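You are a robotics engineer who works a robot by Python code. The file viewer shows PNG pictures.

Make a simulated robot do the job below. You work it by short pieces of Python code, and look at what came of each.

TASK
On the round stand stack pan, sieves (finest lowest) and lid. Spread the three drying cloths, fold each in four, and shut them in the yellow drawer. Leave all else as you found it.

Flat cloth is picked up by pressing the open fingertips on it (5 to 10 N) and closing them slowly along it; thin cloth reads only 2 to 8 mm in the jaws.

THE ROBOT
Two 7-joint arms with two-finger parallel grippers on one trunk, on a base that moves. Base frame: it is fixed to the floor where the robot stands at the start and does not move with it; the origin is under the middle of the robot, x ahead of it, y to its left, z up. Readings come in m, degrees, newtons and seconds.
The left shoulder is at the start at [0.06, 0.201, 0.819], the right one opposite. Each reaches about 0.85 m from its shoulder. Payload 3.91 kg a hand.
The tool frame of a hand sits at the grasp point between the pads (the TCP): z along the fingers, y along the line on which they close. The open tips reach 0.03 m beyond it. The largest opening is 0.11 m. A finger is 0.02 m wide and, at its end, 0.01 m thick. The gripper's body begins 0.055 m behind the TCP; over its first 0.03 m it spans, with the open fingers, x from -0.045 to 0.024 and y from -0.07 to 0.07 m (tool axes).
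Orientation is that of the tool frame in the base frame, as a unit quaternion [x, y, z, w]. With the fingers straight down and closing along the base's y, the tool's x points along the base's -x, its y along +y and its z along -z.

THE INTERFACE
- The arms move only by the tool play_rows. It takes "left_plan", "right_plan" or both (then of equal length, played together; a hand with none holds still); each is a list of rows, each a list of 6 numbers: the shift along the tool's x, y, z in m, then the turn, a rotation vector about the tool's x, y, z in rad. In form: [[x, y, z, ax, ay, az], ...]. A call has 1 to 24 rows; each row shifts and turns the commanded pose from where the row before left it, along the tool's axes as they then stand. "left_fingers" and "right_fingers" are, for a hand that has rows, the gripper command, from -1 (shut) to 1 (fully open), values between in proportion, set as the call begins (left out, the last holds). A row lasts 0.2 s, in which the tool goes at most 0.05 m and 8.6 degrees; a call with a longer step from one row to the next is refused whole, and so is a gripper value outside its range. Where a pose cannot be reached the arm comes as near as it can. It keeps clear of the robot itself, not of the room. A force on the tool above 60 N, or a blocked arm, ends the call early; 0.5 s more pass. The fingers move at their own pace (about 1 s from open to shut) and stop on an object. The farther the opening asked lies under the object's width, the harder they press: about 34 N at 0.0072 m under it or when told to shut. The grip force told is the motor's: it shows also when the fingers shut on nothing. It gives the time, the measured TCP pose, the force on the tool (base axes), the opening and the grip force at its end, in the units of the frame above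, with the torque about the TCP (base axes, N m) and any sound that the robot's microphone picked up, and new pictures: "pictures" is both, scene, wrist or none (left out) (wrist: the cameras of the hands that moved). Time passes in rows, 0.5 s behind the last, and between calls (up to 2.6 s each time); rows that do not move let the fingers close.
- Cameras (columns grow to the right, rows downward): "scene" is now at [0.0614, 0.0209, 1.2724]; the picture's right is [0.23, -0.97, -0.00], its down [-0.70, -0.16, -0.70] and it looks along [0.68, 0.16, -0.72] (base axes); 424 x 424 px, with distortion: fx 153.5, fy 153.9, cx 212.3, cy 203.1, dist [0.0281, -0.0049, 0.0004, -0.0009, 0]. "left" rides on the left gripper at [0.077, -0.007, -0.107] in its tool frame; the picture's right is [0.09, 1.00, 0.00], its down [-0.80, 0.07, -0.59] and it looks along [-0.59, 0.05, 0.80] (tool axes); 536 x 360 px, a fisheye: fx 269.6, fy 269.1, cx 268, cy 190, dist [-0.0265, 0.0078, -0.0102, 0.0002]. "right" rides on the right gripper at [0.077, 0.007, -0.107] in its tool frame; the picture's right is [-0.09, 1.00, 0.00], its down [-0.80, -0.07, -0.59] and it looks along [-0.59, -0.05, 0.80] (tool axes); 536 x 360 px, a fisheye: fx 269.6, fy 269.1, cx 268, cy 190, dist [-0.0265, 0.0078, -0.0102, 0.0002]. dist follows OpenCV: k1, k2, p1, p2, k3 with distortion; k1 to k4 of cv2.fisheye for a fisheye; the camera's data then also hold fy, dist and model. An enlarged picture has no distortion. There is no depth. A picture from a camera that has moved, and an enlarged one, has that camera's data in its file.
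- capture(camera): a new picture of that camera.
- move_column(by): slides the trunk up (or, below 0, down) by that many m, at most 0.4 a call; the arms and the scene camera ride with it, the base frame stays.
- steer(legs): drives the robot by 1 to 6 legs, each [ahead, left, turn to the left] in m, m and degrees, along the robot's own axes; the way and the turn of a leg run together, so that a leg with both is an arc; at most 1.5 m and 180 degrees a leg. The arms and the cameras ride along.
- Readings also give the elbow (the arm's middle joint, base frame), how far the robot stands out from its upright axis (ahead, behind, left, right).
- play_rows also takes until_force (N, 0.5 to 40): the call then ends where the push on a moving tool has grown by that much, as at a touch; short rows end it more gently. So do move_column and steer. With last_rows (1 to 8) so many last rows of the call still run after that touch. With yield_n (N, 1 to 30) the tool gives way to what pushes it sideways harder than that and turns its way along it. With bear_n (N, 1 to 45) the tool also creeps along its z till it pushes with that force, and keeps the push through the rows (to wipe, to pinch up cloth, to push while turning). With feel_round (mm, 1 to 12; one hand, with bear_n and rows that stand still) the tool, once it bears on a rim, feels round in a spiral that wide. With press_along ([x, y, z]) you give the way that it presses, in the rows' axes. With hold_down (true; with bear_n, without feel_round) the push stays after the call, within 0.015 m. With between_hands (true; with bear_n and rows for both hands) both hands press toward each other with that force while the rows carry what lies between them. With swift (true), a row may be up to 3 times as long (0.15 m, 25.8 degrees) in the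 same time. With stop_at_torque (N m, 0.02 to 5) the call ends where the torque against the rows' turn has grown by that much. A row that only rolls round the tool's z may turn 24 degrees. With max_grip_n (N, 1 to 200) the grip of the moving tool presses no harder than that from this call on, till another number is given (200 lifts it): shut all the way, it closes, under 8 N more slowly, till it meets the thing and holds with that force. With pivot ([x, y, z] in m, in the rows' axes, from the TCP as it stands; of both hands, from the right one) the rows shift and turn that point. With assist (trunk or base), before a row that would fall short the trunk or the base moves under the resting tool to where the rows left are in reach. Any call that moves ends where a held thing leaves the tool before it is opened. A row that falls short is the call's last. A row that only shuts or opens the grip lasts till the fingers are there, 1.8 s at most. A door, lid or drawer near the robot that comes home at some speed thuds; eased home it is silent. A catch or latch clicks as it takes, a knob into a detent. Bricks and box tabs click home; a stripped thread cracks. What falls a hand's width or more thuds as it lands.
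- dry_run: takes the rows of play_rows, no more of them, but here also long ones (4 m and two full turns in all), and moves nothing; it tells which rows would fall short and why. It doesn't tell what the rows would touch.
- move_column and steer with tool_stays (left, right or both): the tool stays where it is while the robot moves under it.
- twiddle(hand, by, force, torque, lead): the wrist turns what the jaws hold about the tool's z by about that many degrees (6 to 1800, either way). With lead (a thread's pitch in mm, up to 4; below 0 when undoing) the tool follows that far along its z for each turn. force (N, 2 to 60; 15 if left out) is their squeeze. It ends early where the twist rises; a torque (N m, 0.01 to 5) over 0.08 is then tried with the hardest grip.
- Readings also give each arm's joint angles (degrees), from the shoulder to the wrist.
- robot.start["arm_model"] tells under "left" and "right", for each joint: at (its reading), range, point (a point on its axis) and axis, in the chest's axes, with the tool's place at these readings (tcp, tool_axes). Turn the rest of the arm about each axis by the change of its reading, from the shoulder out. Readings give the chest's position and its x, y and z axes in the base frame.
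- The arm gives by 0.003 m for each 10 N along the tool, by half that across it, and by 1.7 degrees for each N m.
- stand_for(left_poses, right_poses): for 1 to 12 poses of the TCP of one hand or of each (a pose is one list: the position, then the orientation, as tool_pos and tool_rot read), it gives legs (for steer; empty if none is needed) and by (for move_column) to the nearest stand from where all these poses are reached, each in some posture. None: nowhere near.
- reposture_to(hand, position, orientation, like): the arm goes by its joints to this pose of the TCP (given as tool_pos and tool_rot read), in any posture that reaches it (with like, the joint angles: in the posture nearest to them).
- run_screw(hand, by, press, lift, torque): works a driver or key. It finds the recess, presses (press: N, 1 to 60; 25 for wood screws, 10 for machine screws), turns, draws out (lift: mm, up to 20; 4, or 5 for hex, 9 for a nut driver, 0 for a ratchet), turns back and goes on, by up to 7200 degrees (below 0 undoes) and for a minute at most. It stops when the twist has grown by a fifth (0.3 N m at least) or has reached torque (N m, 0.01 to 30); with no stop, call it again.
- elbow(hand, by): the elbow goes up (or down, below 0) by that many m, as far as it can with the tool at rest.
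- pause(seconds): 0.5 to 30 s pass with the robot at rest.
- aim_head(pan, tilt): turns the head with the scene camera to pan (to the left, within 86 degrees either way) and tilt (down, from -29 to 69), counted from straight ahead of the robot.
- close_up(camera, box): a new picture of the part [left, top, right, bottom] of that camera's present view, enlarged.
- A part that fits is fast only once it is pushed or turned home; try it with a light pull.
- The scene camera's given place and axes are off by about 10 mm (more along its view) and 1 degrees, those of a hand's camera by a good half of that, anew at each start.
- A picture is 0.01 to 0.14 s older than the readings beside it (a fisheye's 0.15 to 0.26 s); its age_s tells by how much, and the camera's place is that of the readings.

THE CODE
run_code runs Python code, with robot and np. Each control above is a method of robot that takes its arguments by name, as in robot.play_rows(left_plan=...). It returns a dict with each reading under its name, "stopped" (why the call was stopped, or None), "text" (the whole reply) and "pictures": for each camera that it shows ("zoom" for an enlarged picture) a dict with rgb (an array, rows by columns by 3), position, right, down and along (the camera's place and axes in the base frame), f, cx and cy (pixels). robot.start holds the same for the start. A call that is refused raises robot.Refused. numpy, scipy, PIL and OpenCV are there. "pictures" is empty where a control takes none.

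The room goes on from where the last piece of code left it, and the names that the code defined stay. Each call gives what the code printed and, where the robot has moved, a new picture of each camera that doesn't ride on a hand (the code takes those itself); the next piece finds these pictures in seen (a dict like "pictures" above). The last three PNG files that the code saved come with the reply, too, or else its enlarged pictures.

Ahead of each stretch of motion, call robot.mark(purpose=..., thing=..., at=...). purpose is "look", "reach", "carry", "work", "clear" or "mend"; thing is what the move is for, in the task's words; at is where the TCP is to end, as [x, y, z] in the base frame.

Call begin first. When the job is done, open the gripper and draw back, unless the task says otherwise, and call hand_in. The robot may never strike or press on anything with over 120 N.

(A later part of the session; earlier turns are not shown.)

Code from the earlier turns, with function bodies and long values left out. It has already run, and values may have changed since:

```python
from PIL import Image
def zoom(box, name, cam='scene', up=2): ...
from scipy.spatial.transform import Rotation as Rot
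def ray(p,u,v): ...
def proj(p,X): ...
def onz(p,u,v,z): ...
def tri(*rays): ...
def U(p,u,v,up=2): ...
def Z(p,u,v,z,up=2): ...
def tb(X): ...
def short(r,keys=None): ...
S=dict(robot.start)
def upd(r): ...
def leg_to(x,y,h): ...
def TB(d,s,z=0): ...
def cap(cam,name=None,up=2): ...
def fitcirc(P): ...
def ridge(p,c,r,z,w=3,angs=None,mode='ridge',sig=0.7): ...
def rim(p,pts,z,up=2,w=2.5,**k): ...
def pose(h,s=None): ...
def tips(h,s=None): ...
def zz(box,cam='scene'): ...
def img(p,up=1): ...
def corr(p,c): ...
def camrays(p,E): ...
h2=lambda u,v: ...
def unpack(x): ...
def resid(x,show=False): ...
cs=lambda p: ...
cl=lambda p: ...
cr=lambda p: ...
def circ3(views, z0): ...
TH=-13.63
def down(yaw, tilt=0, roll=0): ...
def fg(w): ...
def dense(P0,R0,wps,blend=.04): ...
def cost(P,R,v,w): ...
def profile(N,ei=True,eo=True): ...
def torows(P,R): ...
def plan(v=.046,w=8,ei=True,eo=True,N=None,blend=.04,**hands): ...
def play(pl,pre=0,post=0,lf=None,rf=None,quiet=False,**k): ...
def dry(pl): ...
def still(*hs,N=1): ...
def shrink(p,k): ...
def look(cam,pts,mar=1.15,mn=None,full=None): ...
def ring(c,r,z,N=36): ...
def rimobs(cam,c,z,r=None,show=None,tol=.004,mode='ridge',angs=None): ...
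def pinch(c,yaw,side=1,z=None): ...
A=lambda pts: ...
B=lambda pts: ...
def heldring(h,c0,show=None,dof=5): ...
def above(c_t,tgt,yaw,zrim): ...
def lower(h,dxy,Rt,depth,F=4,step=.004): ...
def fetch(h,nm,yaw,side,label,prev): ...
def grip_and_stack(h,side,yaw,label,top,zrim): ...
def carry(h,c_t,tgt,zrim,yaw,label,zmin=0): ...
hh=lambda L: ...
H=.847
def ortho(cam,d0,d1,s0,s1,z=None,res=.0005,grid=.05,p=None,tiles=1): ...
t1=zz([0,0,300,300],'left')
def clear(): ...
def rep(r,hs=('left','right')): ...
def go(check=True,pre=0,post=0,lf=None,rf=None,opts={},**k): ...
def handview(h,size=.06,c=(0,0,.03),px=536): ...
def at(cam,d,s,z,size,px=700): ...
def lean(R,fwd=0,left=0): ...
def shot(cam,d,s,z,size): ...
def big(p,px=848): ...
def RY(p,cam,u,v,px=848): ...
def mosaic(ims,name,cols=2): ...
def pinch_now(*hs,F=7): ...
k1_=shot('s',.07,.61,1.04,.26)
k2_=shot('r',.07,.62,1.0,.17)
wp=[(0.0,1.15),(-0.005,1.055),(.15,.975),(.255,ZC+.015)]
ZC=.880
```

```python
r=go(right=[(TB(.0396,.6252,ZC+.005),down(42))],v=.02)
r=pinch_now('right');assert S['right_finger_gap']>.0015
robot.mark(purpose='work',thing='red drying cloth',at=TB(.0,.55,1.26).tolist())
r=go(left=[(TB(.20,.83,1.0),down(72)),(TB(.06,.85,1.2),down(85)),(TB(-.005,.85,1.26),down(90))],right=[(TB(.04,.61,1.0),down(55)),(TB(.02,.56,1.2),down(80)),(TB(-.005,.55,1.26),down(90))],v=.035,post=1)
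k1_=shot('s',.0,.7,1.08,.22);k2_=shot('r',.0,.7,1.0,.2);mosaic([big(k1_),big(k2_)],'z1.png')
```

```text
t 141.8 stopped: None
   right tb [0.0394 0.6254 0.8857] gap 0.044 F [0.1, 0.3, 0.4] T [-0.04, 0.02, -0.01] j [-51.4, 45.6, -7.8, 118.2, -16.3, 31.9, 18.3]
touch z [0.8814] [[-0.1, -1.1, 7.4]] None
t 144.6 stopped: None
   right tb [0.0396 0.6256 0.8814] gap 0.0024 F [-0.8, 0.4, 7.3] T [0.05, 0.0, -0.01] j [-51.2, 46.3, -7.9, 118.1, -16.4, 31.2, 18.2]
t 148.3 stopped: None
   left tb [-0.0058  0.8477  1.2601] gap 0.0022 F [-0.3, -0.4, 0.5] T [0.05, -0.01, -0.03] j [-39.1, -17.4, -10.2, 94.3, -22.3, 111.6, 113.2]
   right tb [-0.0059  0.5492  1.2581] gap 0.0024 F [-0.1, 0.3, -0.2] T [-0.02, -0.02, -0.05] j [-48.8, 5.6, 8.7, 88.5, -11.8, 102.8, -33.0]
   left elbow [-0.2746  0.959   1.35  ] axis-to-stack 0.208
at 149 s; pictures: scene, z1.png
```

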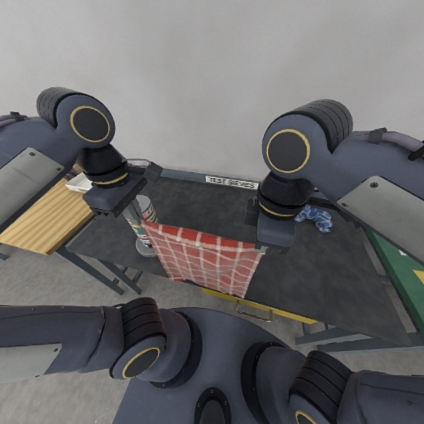

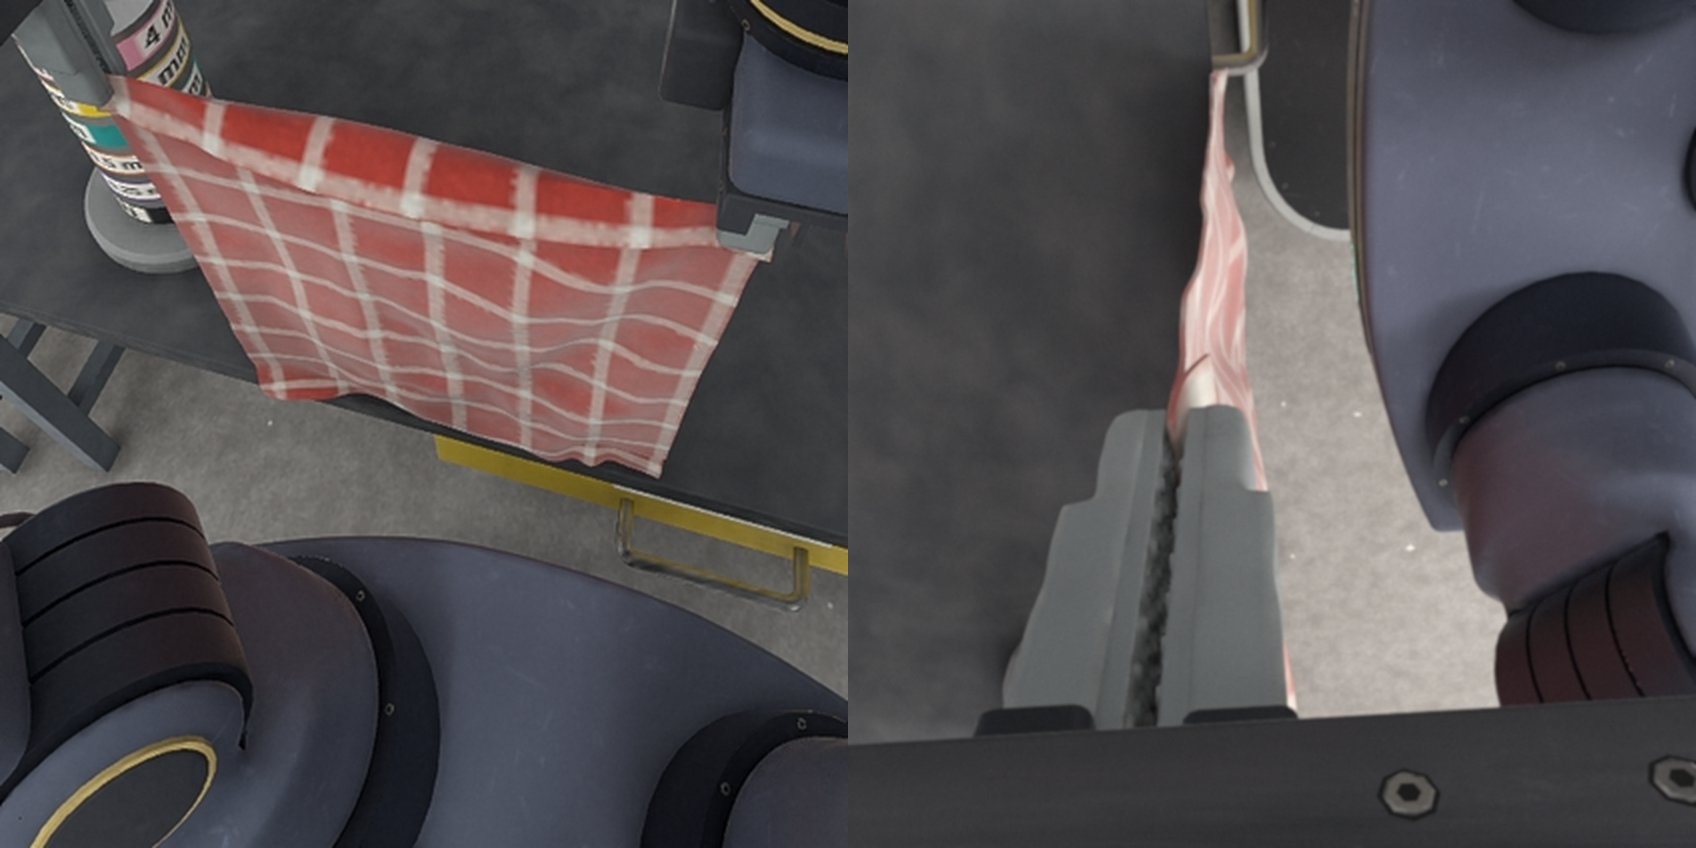

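```python
robot.mark(purpose='work',thing='red drying cloth',at=TB(.36,.55,ZC+.008).tolist())
wp=[(-.025,1.22),(-0.025,1.12),(.12,1.03),(.27,.945),(.362,ZC+.008)]
r=go(left=[(TB(d,.85,z),down(90)) for d,z in wp],right=[(TB(d,.55,z),down(90)) for d,z in wp],v=.032,blend=.05)
ortho('s',-.03,.45,.45,.95,tiles=3,res=.0006).save('z1.png')
mosaic([handview('left',.07,px=700),handview('right',.07,px=700)],'z2.png')
```

```text
t 154.1 stopped: None
   left tb [0.3628 0.8499 0.8878] gap 0.0022 F [0.0, -0.1, 1.0] T [0.01, 0.02, -0.03] j [-7.5, 58.5, -25.9, 61.3, 2.2, 60.5, 82.4]
   right tb [0.3613 0.551  0.8866] gap 0.0024 F [-0.3, 0.0, 1.1] T [0.02, -0.01, -0.04] j [-17.5, 67.5, -2.6, 54.0, -18.5, 65.7, -65.0]
   left elbow [0.0899 0.8138 1.248 ] axis-to-stack 0.142
at 154 s; pictures: scene, z1.png, z2.png
```

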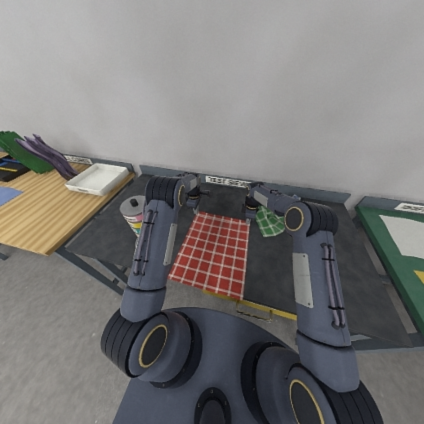

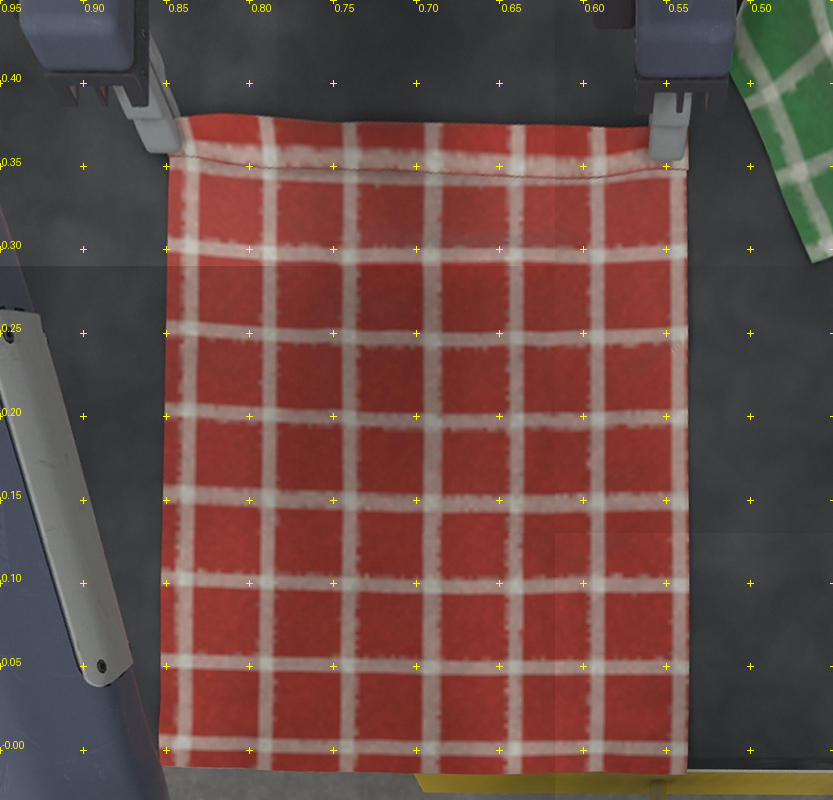

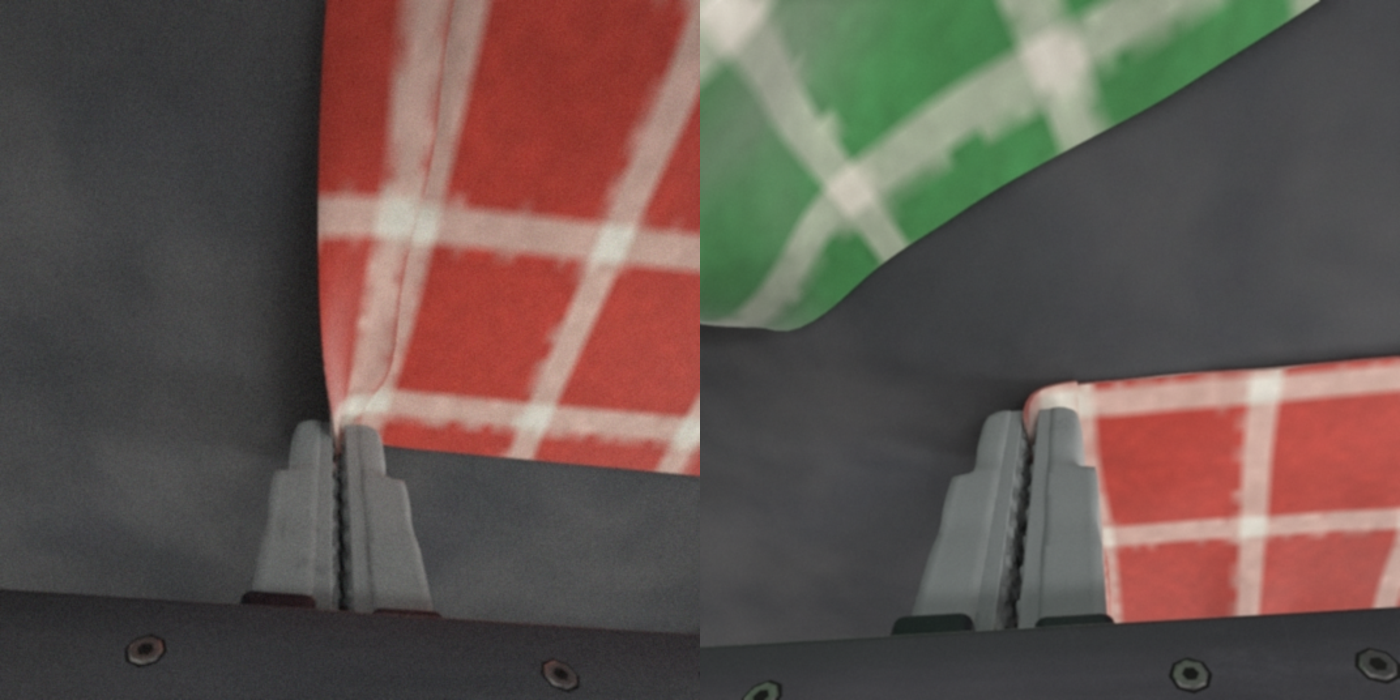

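```python
r=go(left=[(TB(.388,.85,ZC+.007),down(90))],right=[(TB(.388,.55,ZC+.007),down(90))],v=.015)
robot.mark(purpose='clear',thing='red drying cloth',at=TB(.395,.55,ZC+.045).tolist())
r=go(left=[(TB(.395,.845,ZC+.045),down(90))],right=[(TB(.395,.55,ZC+.045),down(90))],v=.02,pre=3,post=1,lf=.044,rf=.044)
ortho('s',-.03,.48,.45,.95,tiles=3,res=.0006).save('z1.png')
mosaic([handview('left',.09,(0,0,.07),px=700),handview('right',.09,(0,0,.07),px=700)],'z2.png')
```

```text
t 155.0 stopped: None
   left tb [0.3879 0.8501 0.8873] gap 0.0022 F [0.3, 0.1, 1.1] T [-0.02, 0.06, -0.03] j [-5.7, 62.8, -25.5, 52.0, 2.9, 65.3, 82.9]
   right tb [0.3881 0.551  0.8869] gap 0.0024 F [-0.4, 0.5, 0.8] T [-0.04, -0.01, -0.03] j [-16.5, 72.3, -2.2, 43.6, -18.3, 70.5, -67.4]
   left elbow [0.1032 0.8139 1.224 ] axis-to-stack 0.141
t 158.0 stopped: None
   left tb [0.395  0.8454 0.9249] gap 0.0435 F [0.2, -0.3, 0.2] T [0.03, 0.03, 0.0] j [-7.0, 61.1, -25.8, 48.7, 2.6, 70.4, 83.6]
   right tb [0.3948 0.5489 0.9249] gap 0.0443 F [-0.1, -0.1, -0.1] T [0.01, -0.01, -0.01] j [-17.2, 70.8, -1.9, 39.4, -18.0, 76.1, -68.3]
   left elbow [0.0976 0.8116 1.235 ] axis-to-stack 0.153
at 158 s; pictures: scene, z1.png, z2.png
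```

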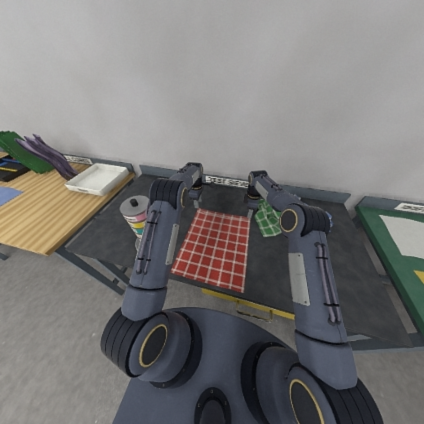

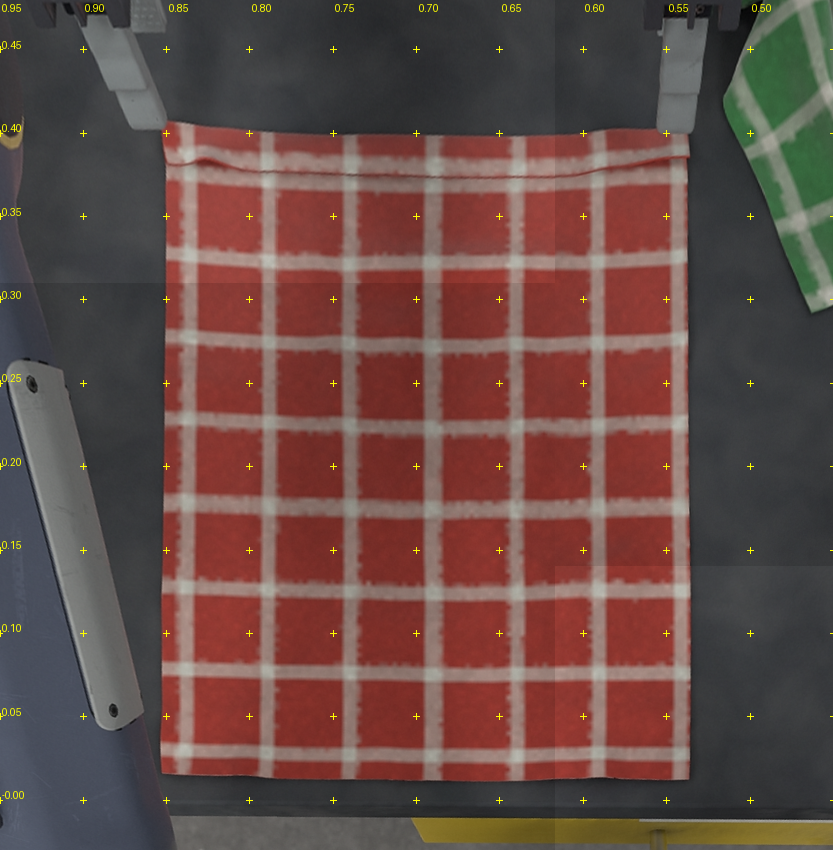

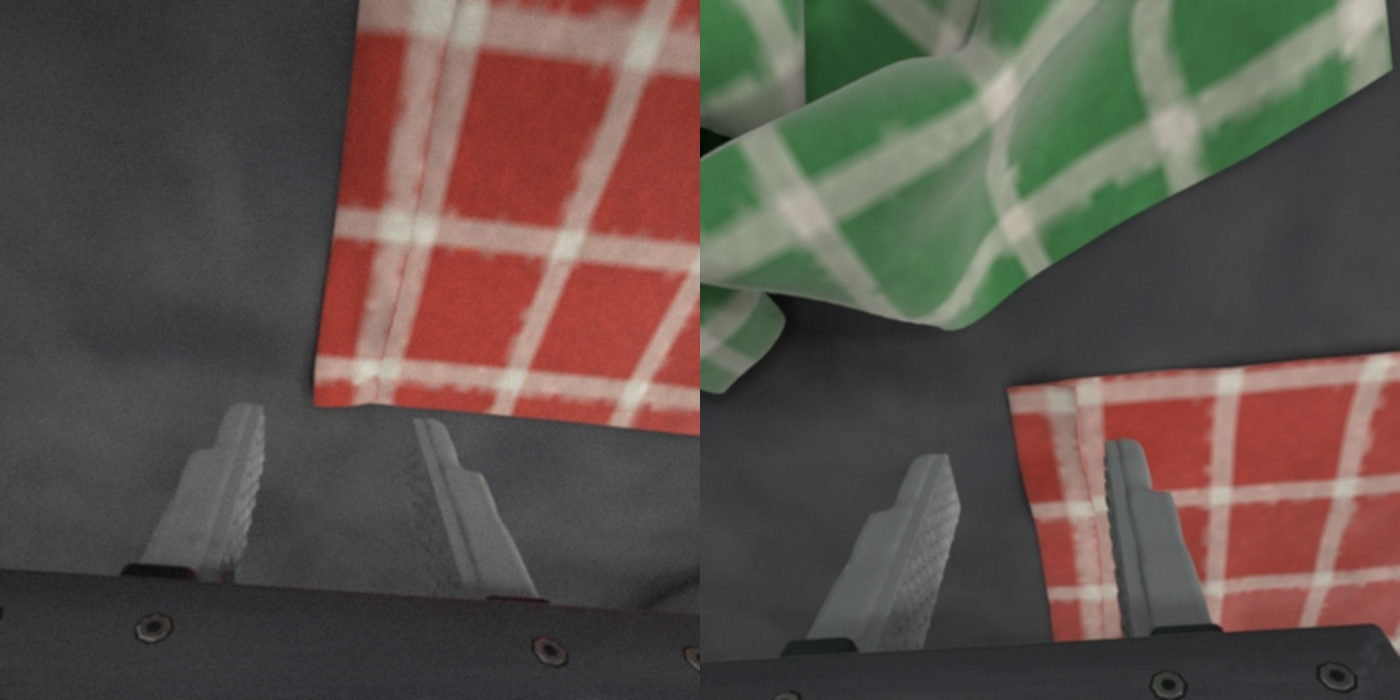

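```python
a=t1['rgb'][0:160,60:320].astype(float);a=np.clip((a/255)**.55*300,0,255).astype(np.uint8)
Image.fromarray(a).resize((1300,800),Image.LANCZOS).save('z1.png')
rb=np.array([0.5083,0.6837,0]);Rb=Rot.from_euler('z',-26.9,degrees=True)
for nm,q in [('top edge',(340,171)),('led',(356,197)),('bottom edge',(340,205)),('top corner',(503,122)),('bottom corner',(508,186)),('base',(372,258))]:
    o,d=U(cl(t1),*q);o=Rb.inv().apply(o-rb);d=Rb.inv().apply(d)
    print(nm,[ (o+d*(z-o[2])/d[2]).round(3).tolist() for z in (.88,.84,.8,.76,.72,.3)])
```

```text
top edge [[0.169, 0.063, 0.88], [0.156, 0.042, 0.84], [0.144, 0.022, 0.8], [0.132, 0.001, 0.76], [0.119, -0.019, 0.72], [-0.012, -0.234, 0.3]]
led [[0.185, 0.074, 0.88], [0.174, 0.054, 0.84], [0.163, 0.035, 0.8], [0.152, 0.016, 0.76], [0.141, -0.004, 0.72], [0.025, -0.208, 0.3]]
bottom edge [[0.192, 0.055, 0.88], [0.182, 0.033, 0.84], [0.172, 0.012, 0.8], [0.161, -0.009, 0.76], [0.151, -0.031, 0.72], [0.042, -0.254, 0.3]]
top corner [[0.125, 0.233, 0.88], [0.108, 0.228, 0.84], [0.091, 0.223, 0.8], [0.075, 0.218, 0.76], [0.058, 0.213, 0.72], [-0.116, 0.162, 0.3]]
bottom corner [[0.163, 0.239, 0.88], [0.149, 0.234, 0.84], [0.136, 0.23, 0.8], [0.123, 0.226, 0.76], [0.11, 0.221, 0.72], [-0.027, 0.176, 0.3]]
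base [[0.23, 0.078, 0.88], [0.223, 0.059, 0.84], [0.216, 0.04, 0.8], [0.21, 0.021, 0.76], [0.203, 0.002, 0.72], [0.131, -0.199, 0.3]]
at 158 s; pictures: z1.png
```

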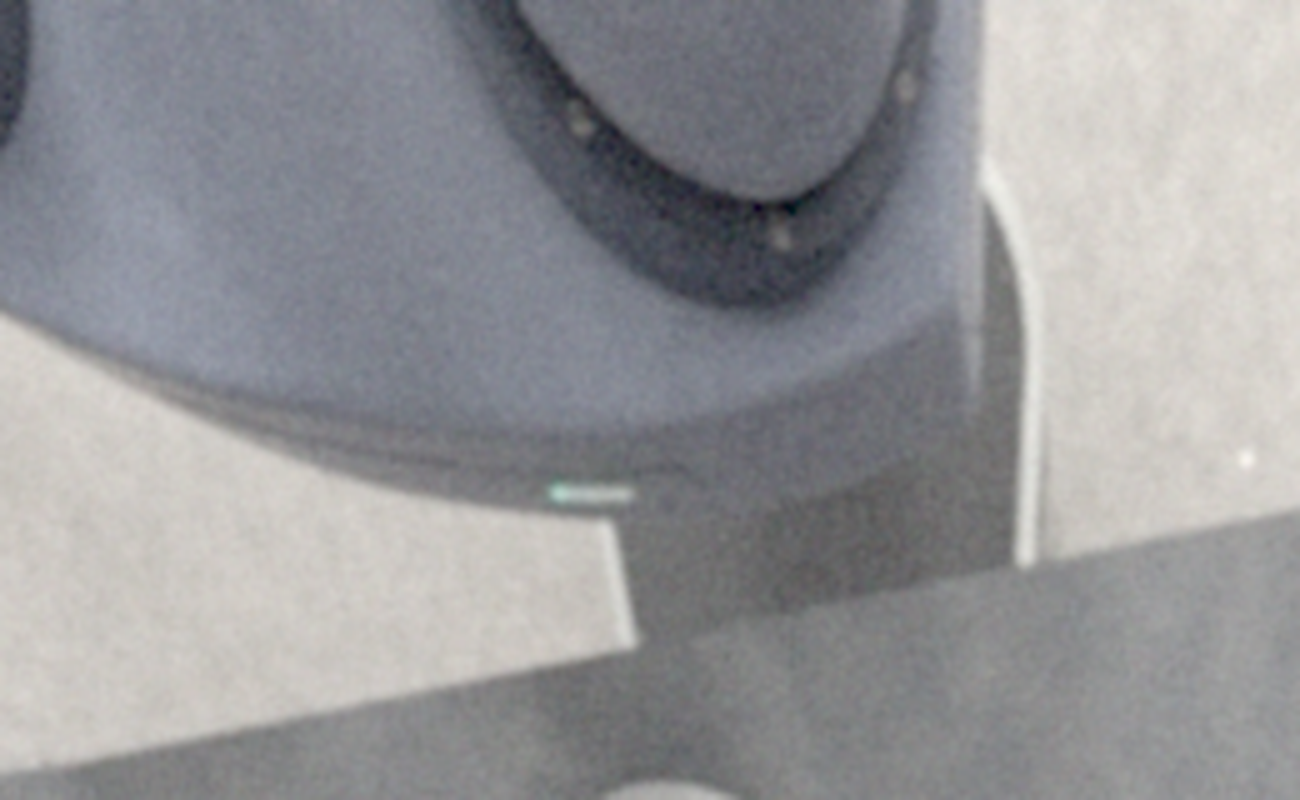

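```python
robot.mark(purpose='reach',thing='red drying cloth',at=TB(.218,.548,ZC).tolist())
pl=plan(w=17,v=.04,blend=.02,left=[(TB(.345,.83,ZC+.05),down(0)),(TB(.29,.83,ZC+.045),down(-85)),(TB(.225,.836,ZC+.025),down(-90)),(TB(.218,.836,ZC+.007),down(-90))],right=[(TB(.23,.548,ZC+.04),down(90)),(TB(.218,.548,ZC+.007),down(90))])
d=dry(pl);assert 'every row' in d['text']
r=play(pl,swift=True,post=1)
mosaic([ortho('l',.15,.29,.76,.90,res=.0002,grid=.02,z=H+.002),ortho('r',.15,.29,.48,.62,res=.0002,grid=.02,z=H+.002)],'z1.png')
```

```text
dry 14 every row is in reach
t 161.2 stopped: None
   left tb [0.2177 0.8372 0.8875] gap 0.0435 F [0.2, -0.1, 0.5] T [0.01, 0.03, 0.01] j [10.0, 36.9, 6.7, 101.0, -34.7, 45.8, -69.7]
   right tb [0.2178 0.5491 0.8854] gap 0.0443 F [0.0, 0.2, 0.0] T [-0.02, 0.0, -0.01] j [-25.3, 49.9, -5.7, 94.3, -20.4, 45.1, -53.0]
   left elbow [0.0047 0.9146 1.311 ] axis-to-stack 0.093
at 161 s; pictures: scene, z1.png
```

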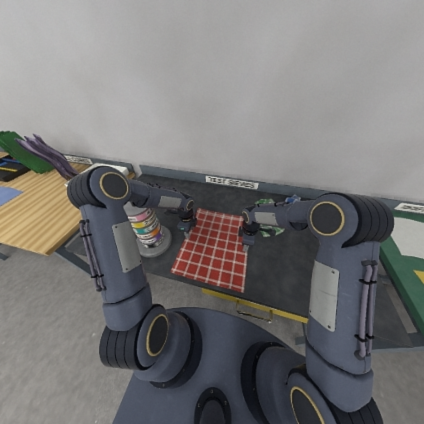

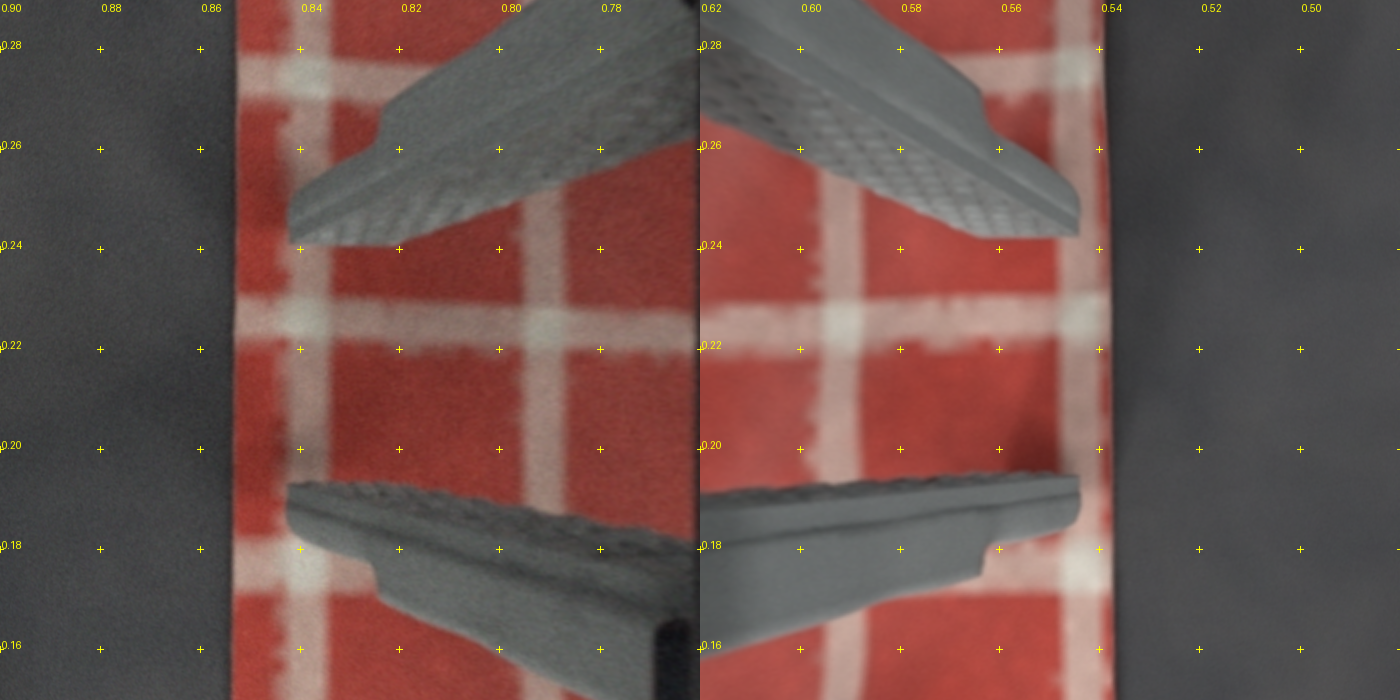

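```python
def pinch_at(F=7,**t):
    pl={}
    for h,(d,s) in t.items():
        P,R=pose(h);dv=TB(d,s,P[2])-P;pl[h+'_plan']=[[*map(float,R.inv().apply(dv)),0.,0.,0.]]+[[0.]*6]*2
    r=play(pl,bear_n=F,quiet=True);print('touch z',[round(S[h+'_tool_pos'][2],4) for h in t],[S[h+'_wrist_force'] for h in t],r['stopped'])
    return play(still(*t,N=2),bear_n=F,**{h[0]+'f':0 for h in t})
r=pinch_at(left=(.221,.837),right=(.221,.549))
def pair(cd,cs_,z,ang,half,yl,yr,ll=(0,0),lr=(0,0)):
    a=np.radians(ang);u=np.array([-np.sin(a),np.cos(a)])*half
    return (TB(cd+u[0],cs_+u[1],z),lean(down(yl+ang),*ll)),(TB(cd-u[0],cs_-u[1],z),lean(down(yr+ang),*lr))
W=[pair(.221,.69,.97,0,.144,-90,90),pair(.215,.66,1.09,10,.144,-90,90),pair(.20,.60,1.115,37,.144,-90,90),pair(.185,.55,1.115,64,.144,-90,90),pair(.172,.515,1.105,90,.144,-90,90)]
pl=plan(v=.04,w=7,left=[w[0] for w in W],right=[w[1] for w in W]);d=dry(pl)
mosaic([handview('left',.07,px=700),handview('right',.07,px=700)],'z2.png')
```

```text
touch z [0.8811, 0.8814] [[0.5, -0.5, 2.1], [-0.2, -1.1, 6.0]] None
t 167.0 stopped: None
   left tb [0.2216 0.8369 0.8809] gap 0.0024 F [1.0, -0.9, 6.0] T [0.07, 0.0, 0.01] j [9.9, 38.4, 6.4, 100.0, -34.9, 45.5, -69.6]
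   right tb [0.2215 0.5487 0.8813] gap 0.0024 F [0.2, 1.1, 8.4] T [-0.04, 0.01, -0.02] j [-24.6, 50.5, -5.5, 93.9, -20.5, 44.2, -53.4]
   left elbow [0.011 0.914 1.305] axis-to-stack 0.091
dry 19 every row is in reach
at 167 s; pictures: scene, z2.png
```

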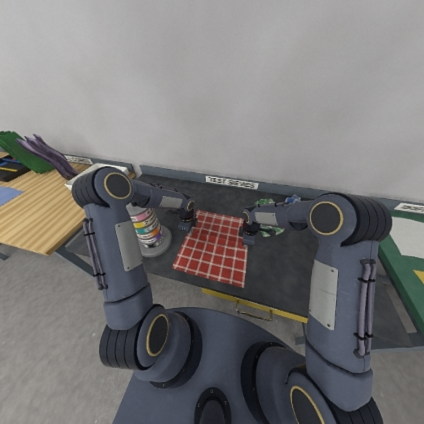

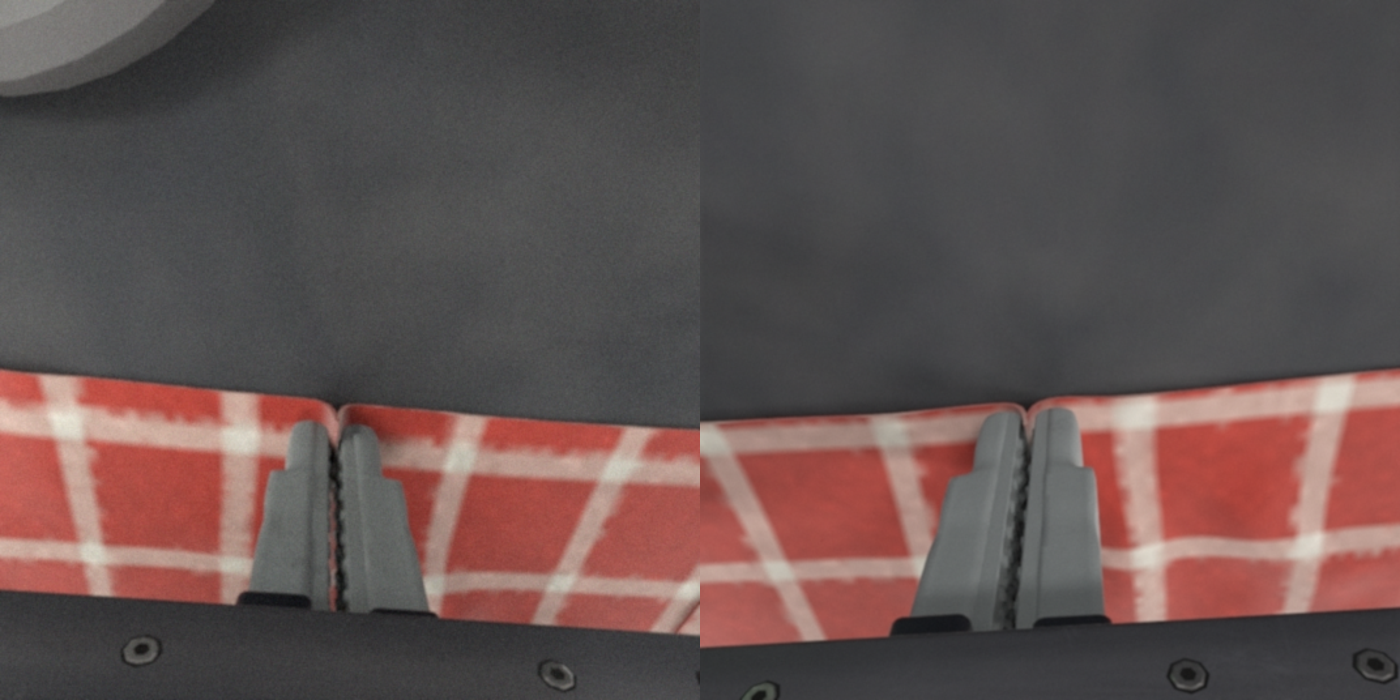

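```python
robot.mark(purpose='work',thing='red drying cloth',at=W[-1][1][0].tolist())
r=play(pl,post=1)
k1_=shot('s',.17,.515,.98,.2);k2_=shot('l',.17,.515,.95,.16);k3_=shot('r',.17,.515,.95,.16);mosaic([big(k1_),big(k2_),big(k3_)],'z1.png',3)
```

```text
t 172.0 stopped: None
   left tb [0.0272 0.5144 1.1024] gap 0.0022 F [0.2, -0.2, 0.4] T [0.03, 0.03, -0.02] j [-43.4, 26.6, 18.2, 98.3, -18.5, 75.2, 68.4]
   right tb [0.3168 0.5159 1.1011] gap 0.0024 F [-0.2, 0.1, -0.2] T [-0.01, -0.01, -0.04] j [-14.8, 46.7, 15.2, 54.1, -28.8, 90.1, -151.1]
   left elbow [-0.0856  0.7949  1.388 ] axis-to-stack 0.312
at 172 s; pictures: scene, z1.png
```

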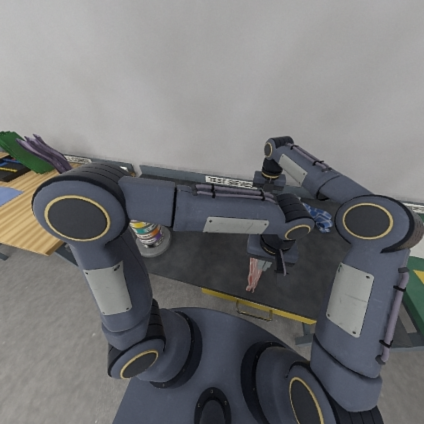

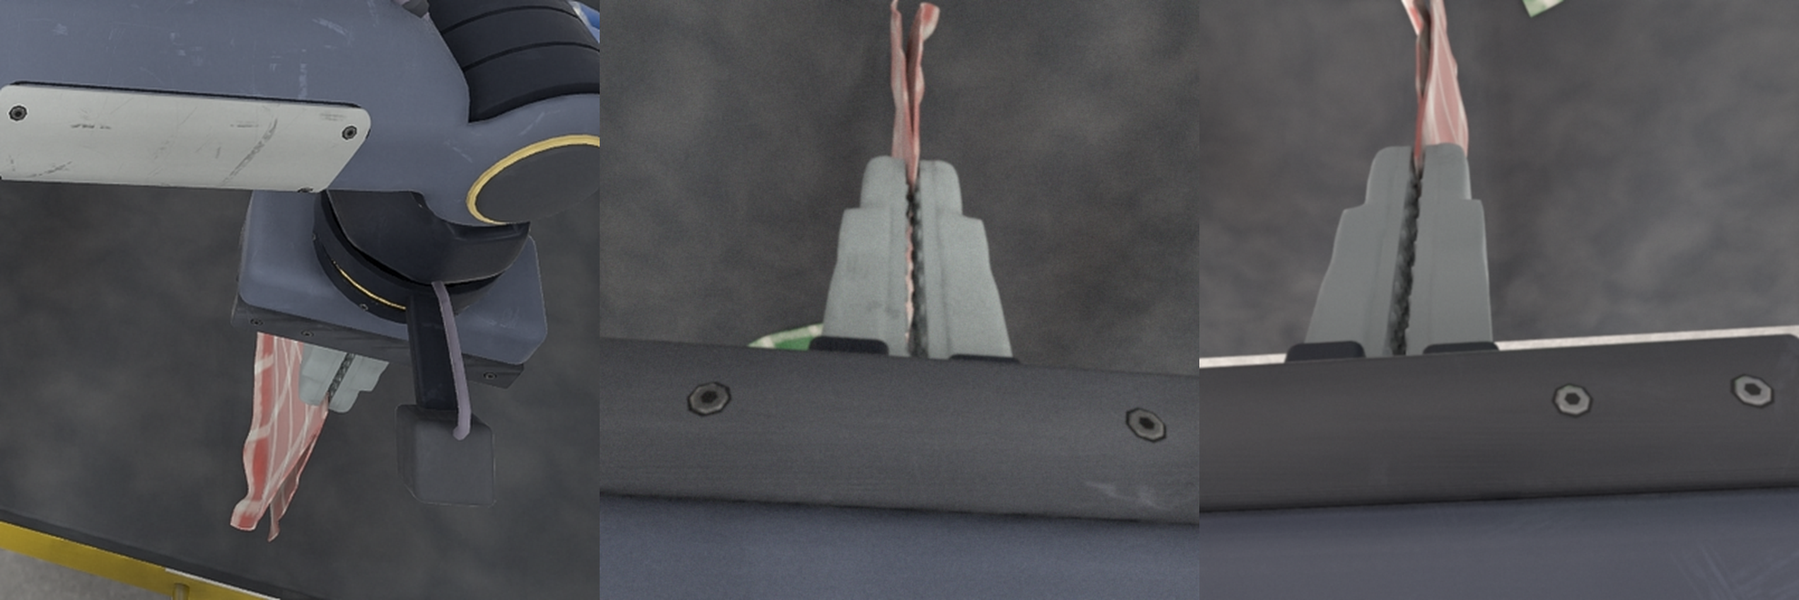

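```python
k1_=shot('s',.04,.525,.90,.05);k2_=shot('l',.03,.52,.90,.04);k3_=shot('r',.32,.52,.90,.04);mosaic([big(k1_),big(k2_),big(k3_)],'z1.png',3)
```

```text
at 172 s; pictures: z1.png
```

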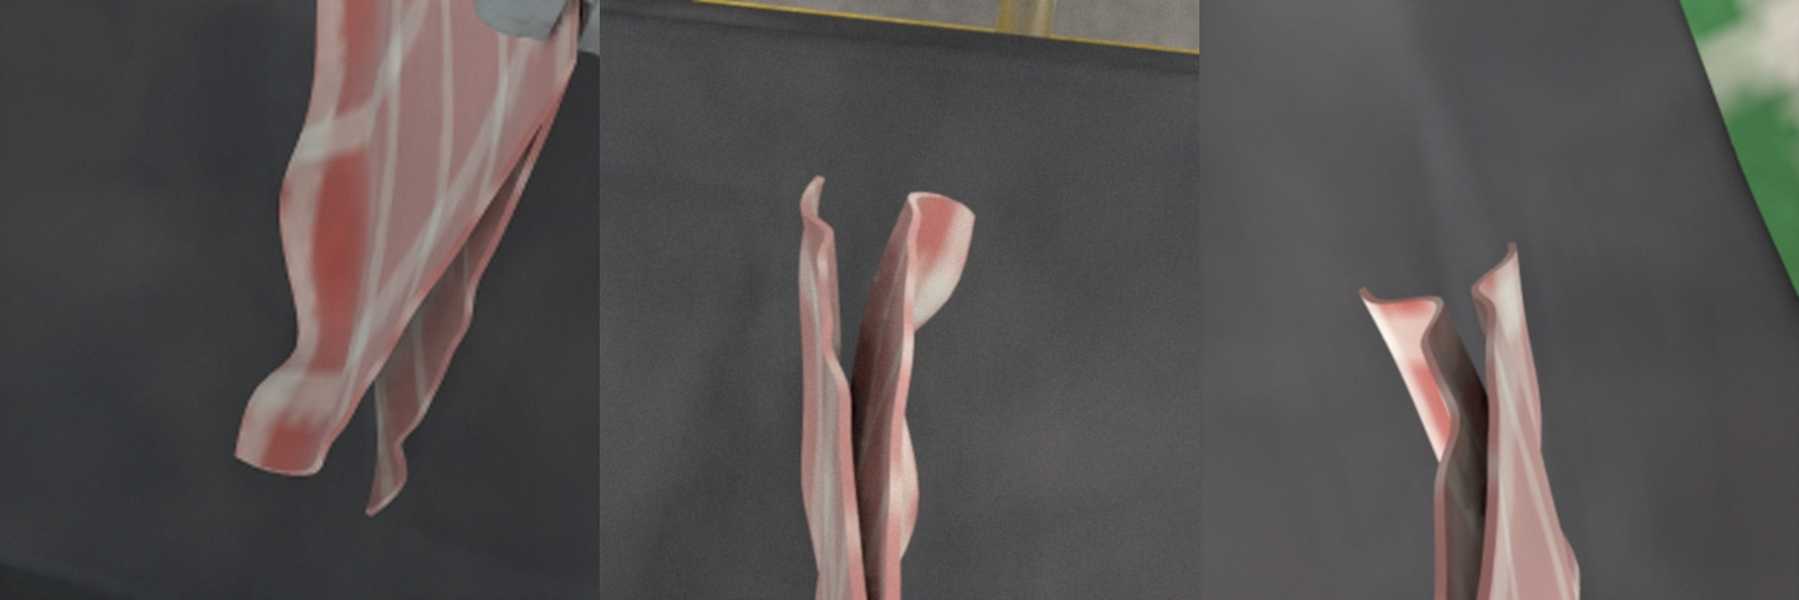

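```python
robot.mark(purpose='work',thing='red drying cloth',at=TB(.316,.62,.888).tolist())
def PR(s,z,lr=(0,0),ll=(0,0)):
    a,b=pair(.172,s,z,90,.144,-90,90,ll,lr);return a,b
W=[PR(.70,1.11,(8,18)),PR(.87,1.10,(18,33))]
r=go(v=.04,w=7,left=[w[0] for w in W],right=[w[1] for w in W],post=1)
W=[PR(.868,1.078,(17,32)),PR(.83,1.045,(14,28)),PR(.72,.985,(6,15)),PR(.62,.888)]
r=go(v=.022,w=6,blend=.03,left=[w[0] for w in W],right=[w[1] for w in W])
mosaic([ortho('s',-.03,.40,.52,.95,tiles=2,res=.0006),ortho('l',-.03,.40,.52,.95,tiles=2,res=.0006),ortho('r',-.03,.40,.52,.95,tiles=2,res=.0006)],'z1.png',3)
```

```text
t 175.2 stopped: None
   left tb [0.0273 0.8728 1.0977] gap 0.0022 F [3.6, -0.6, 0.1] T [-0.01, -0.07, -0.02] j [-11.9, -14.2, -9.0, 118.6, -22.7, 77.2, 8.6]
   right tb [0.3141 0.8722 1.0982] gap 0.0024 F [-2.7, 1.2, -0.1] T [-0.08, 0.19, 0.06] j [-37.2, 68.3, 20.5, 37.1, -25.9, 55.7, -125.8]
   left elbow [-0.2769  0.9173  1.371 ] axis-to-stack 0.113
t 179.2 stopped: None
   left tb [0.0271 0.6182 0.8886] gap 0.0024 F [0.6, 0.0, 1.0] T [0.03, 0.08, -0.03] j [-36.2, 37.5, 1.4, 128.9, -33.9, 31.0, 69.3]
   right tb [0.3179 0.6169 0.8895] gap 0.0024 F [0.1, 0.8, 0.2] T [-0.04, 0.01, -0.01] j [-19.1, 66.8, 9.8, 60.9, -30.9, 64.4, -139.7]
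   left elbow [-0.0293  0.7664  1.363 ] axis-to-stack 0.296
at 179 s; pictures: scene, z1.png
```

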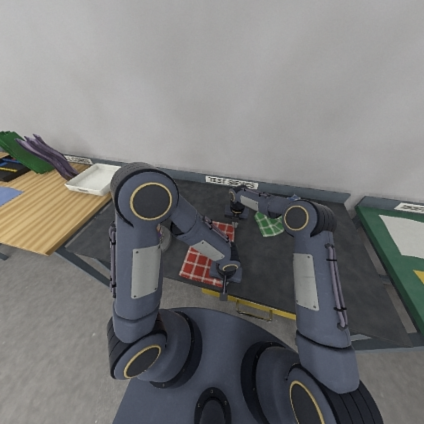

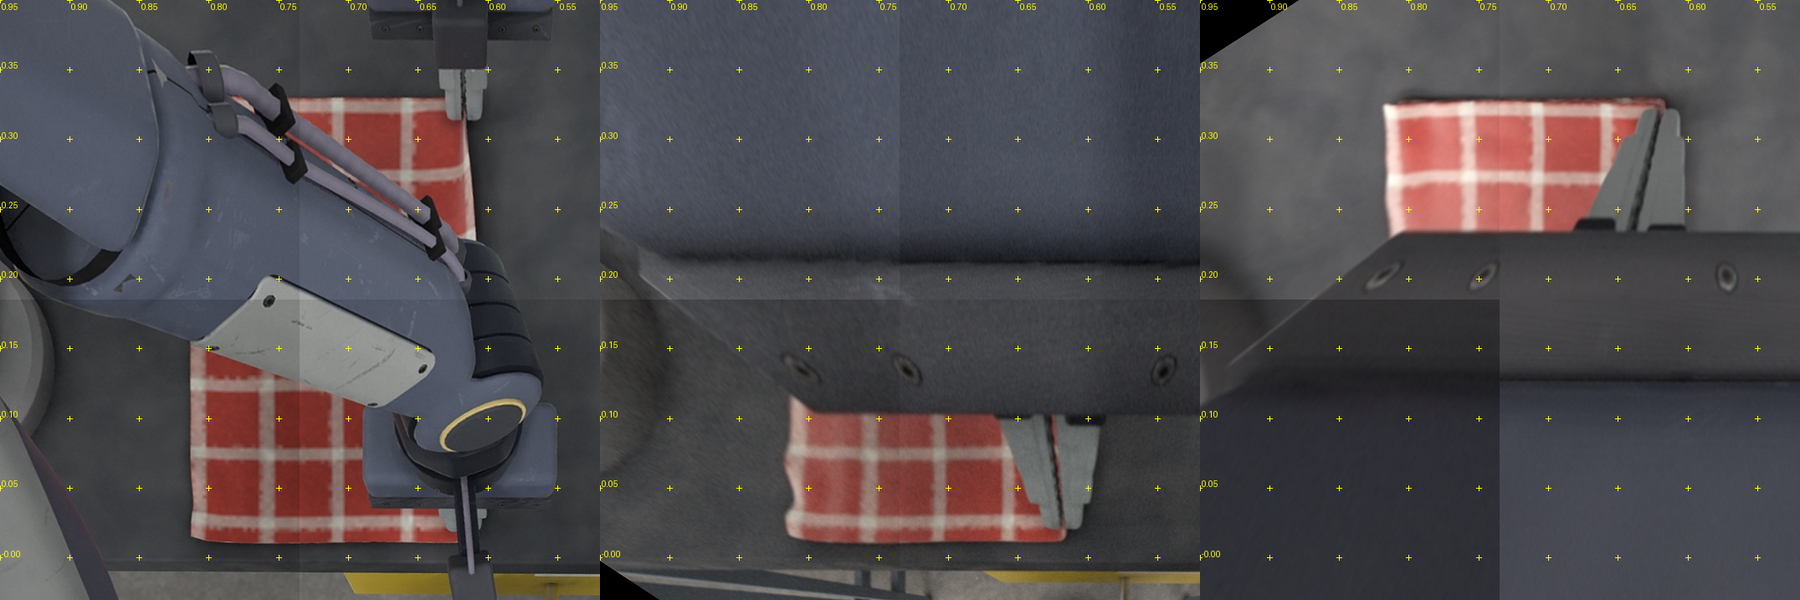

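```python
robot.mark(purpose='clear',thing='red drying cloth',at=TB(.34,.47,1.03).tolist())
r=go(v=.04,w=8,blend=.03,pre=2,lf=.044,rf=.044,left=[(TB(.027,.612,.95),down(0)),(TB(.30,.70,1.02),down(-60))],right=[(TB(.318,.61,.95),down(178)),(TB(.34,.46,1.03),down(70))])
P=TB(-0.252,0.42);lg=leg_to(P[0],P[1],TH);print(lg)
ortho('s',-.03,.40,.52,.95,tiles=2,res=.0005).save('z2.png')
robot.mark(purpose='reach',thing='green drying cloth',at=TB(.32,.465,ZC).tolist())
r=upd(robot.steer(legs=[lg]));rep(r);print(r['robot x, y, heading'],tb(np.r_[r['robot x, y, heading'][:2],0]))
g1=shot('s',.45,.43,.86,.15);g2=shot('l',.45,.43,.86,.14);g3=shot('r',.45,.43,.86,.14)
mosaic([big(g1),big(g2),big(g3),ortho('s',.27,.62,.25,.6,tiles=2,res=.00041)],'z1.png')
```

```text
t 184.1 stopped: None
   left tb [0.2992 0.7011 1.0192] gap 0.0437 F [0.2, -0.2, 0.6] T [0.01, 0.02, 0.0] j [-6.3, 43.3, 15.9, 72.7, -31.0, 74.5, -30.1]
   right tb [0.3397 0.4609 1.0303] gap 0.0437 F [-0.2, -0.1, 0.0] T [0.02, -0.02, 0.0] j [-18.5, 48.0, -10.0, 60.1, -12.8, 76.5, -55.1]
   left elbow [0.0348 0.8498 1.309 ] axis-to-stack 0.215
[0.0028214718352298747, -0.1678650443562734, -0.13000000000000078]
t 185.9 stopped: None
   left tb [0.3028 0.5309 1.0194] gap 0.0437 F [0.1, -0.4, 0.8] T [0.05, 0.03, 0.01] j [-6.3, 43.3, 15.9, 72.7, -31.0, 74.4, -30.0]
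   right tb [0.3425 0.2906 1.0304] gap 0.0437 F [0.1, 0.3, 0.1] T [-0.04, 0.02, 0.0] j [-18.5, 48.1, -10.0, 60.0, -12.8, 76.6, -55.2]
   left elbow [0.038  0.6798 1.309 ] axis-to-stack 0.336
[0.3492, 0.1239, -13.7] [-0.2557  0.4192  0.    ]
at 186 s; pictures: scene, z2.png, z1.png
```

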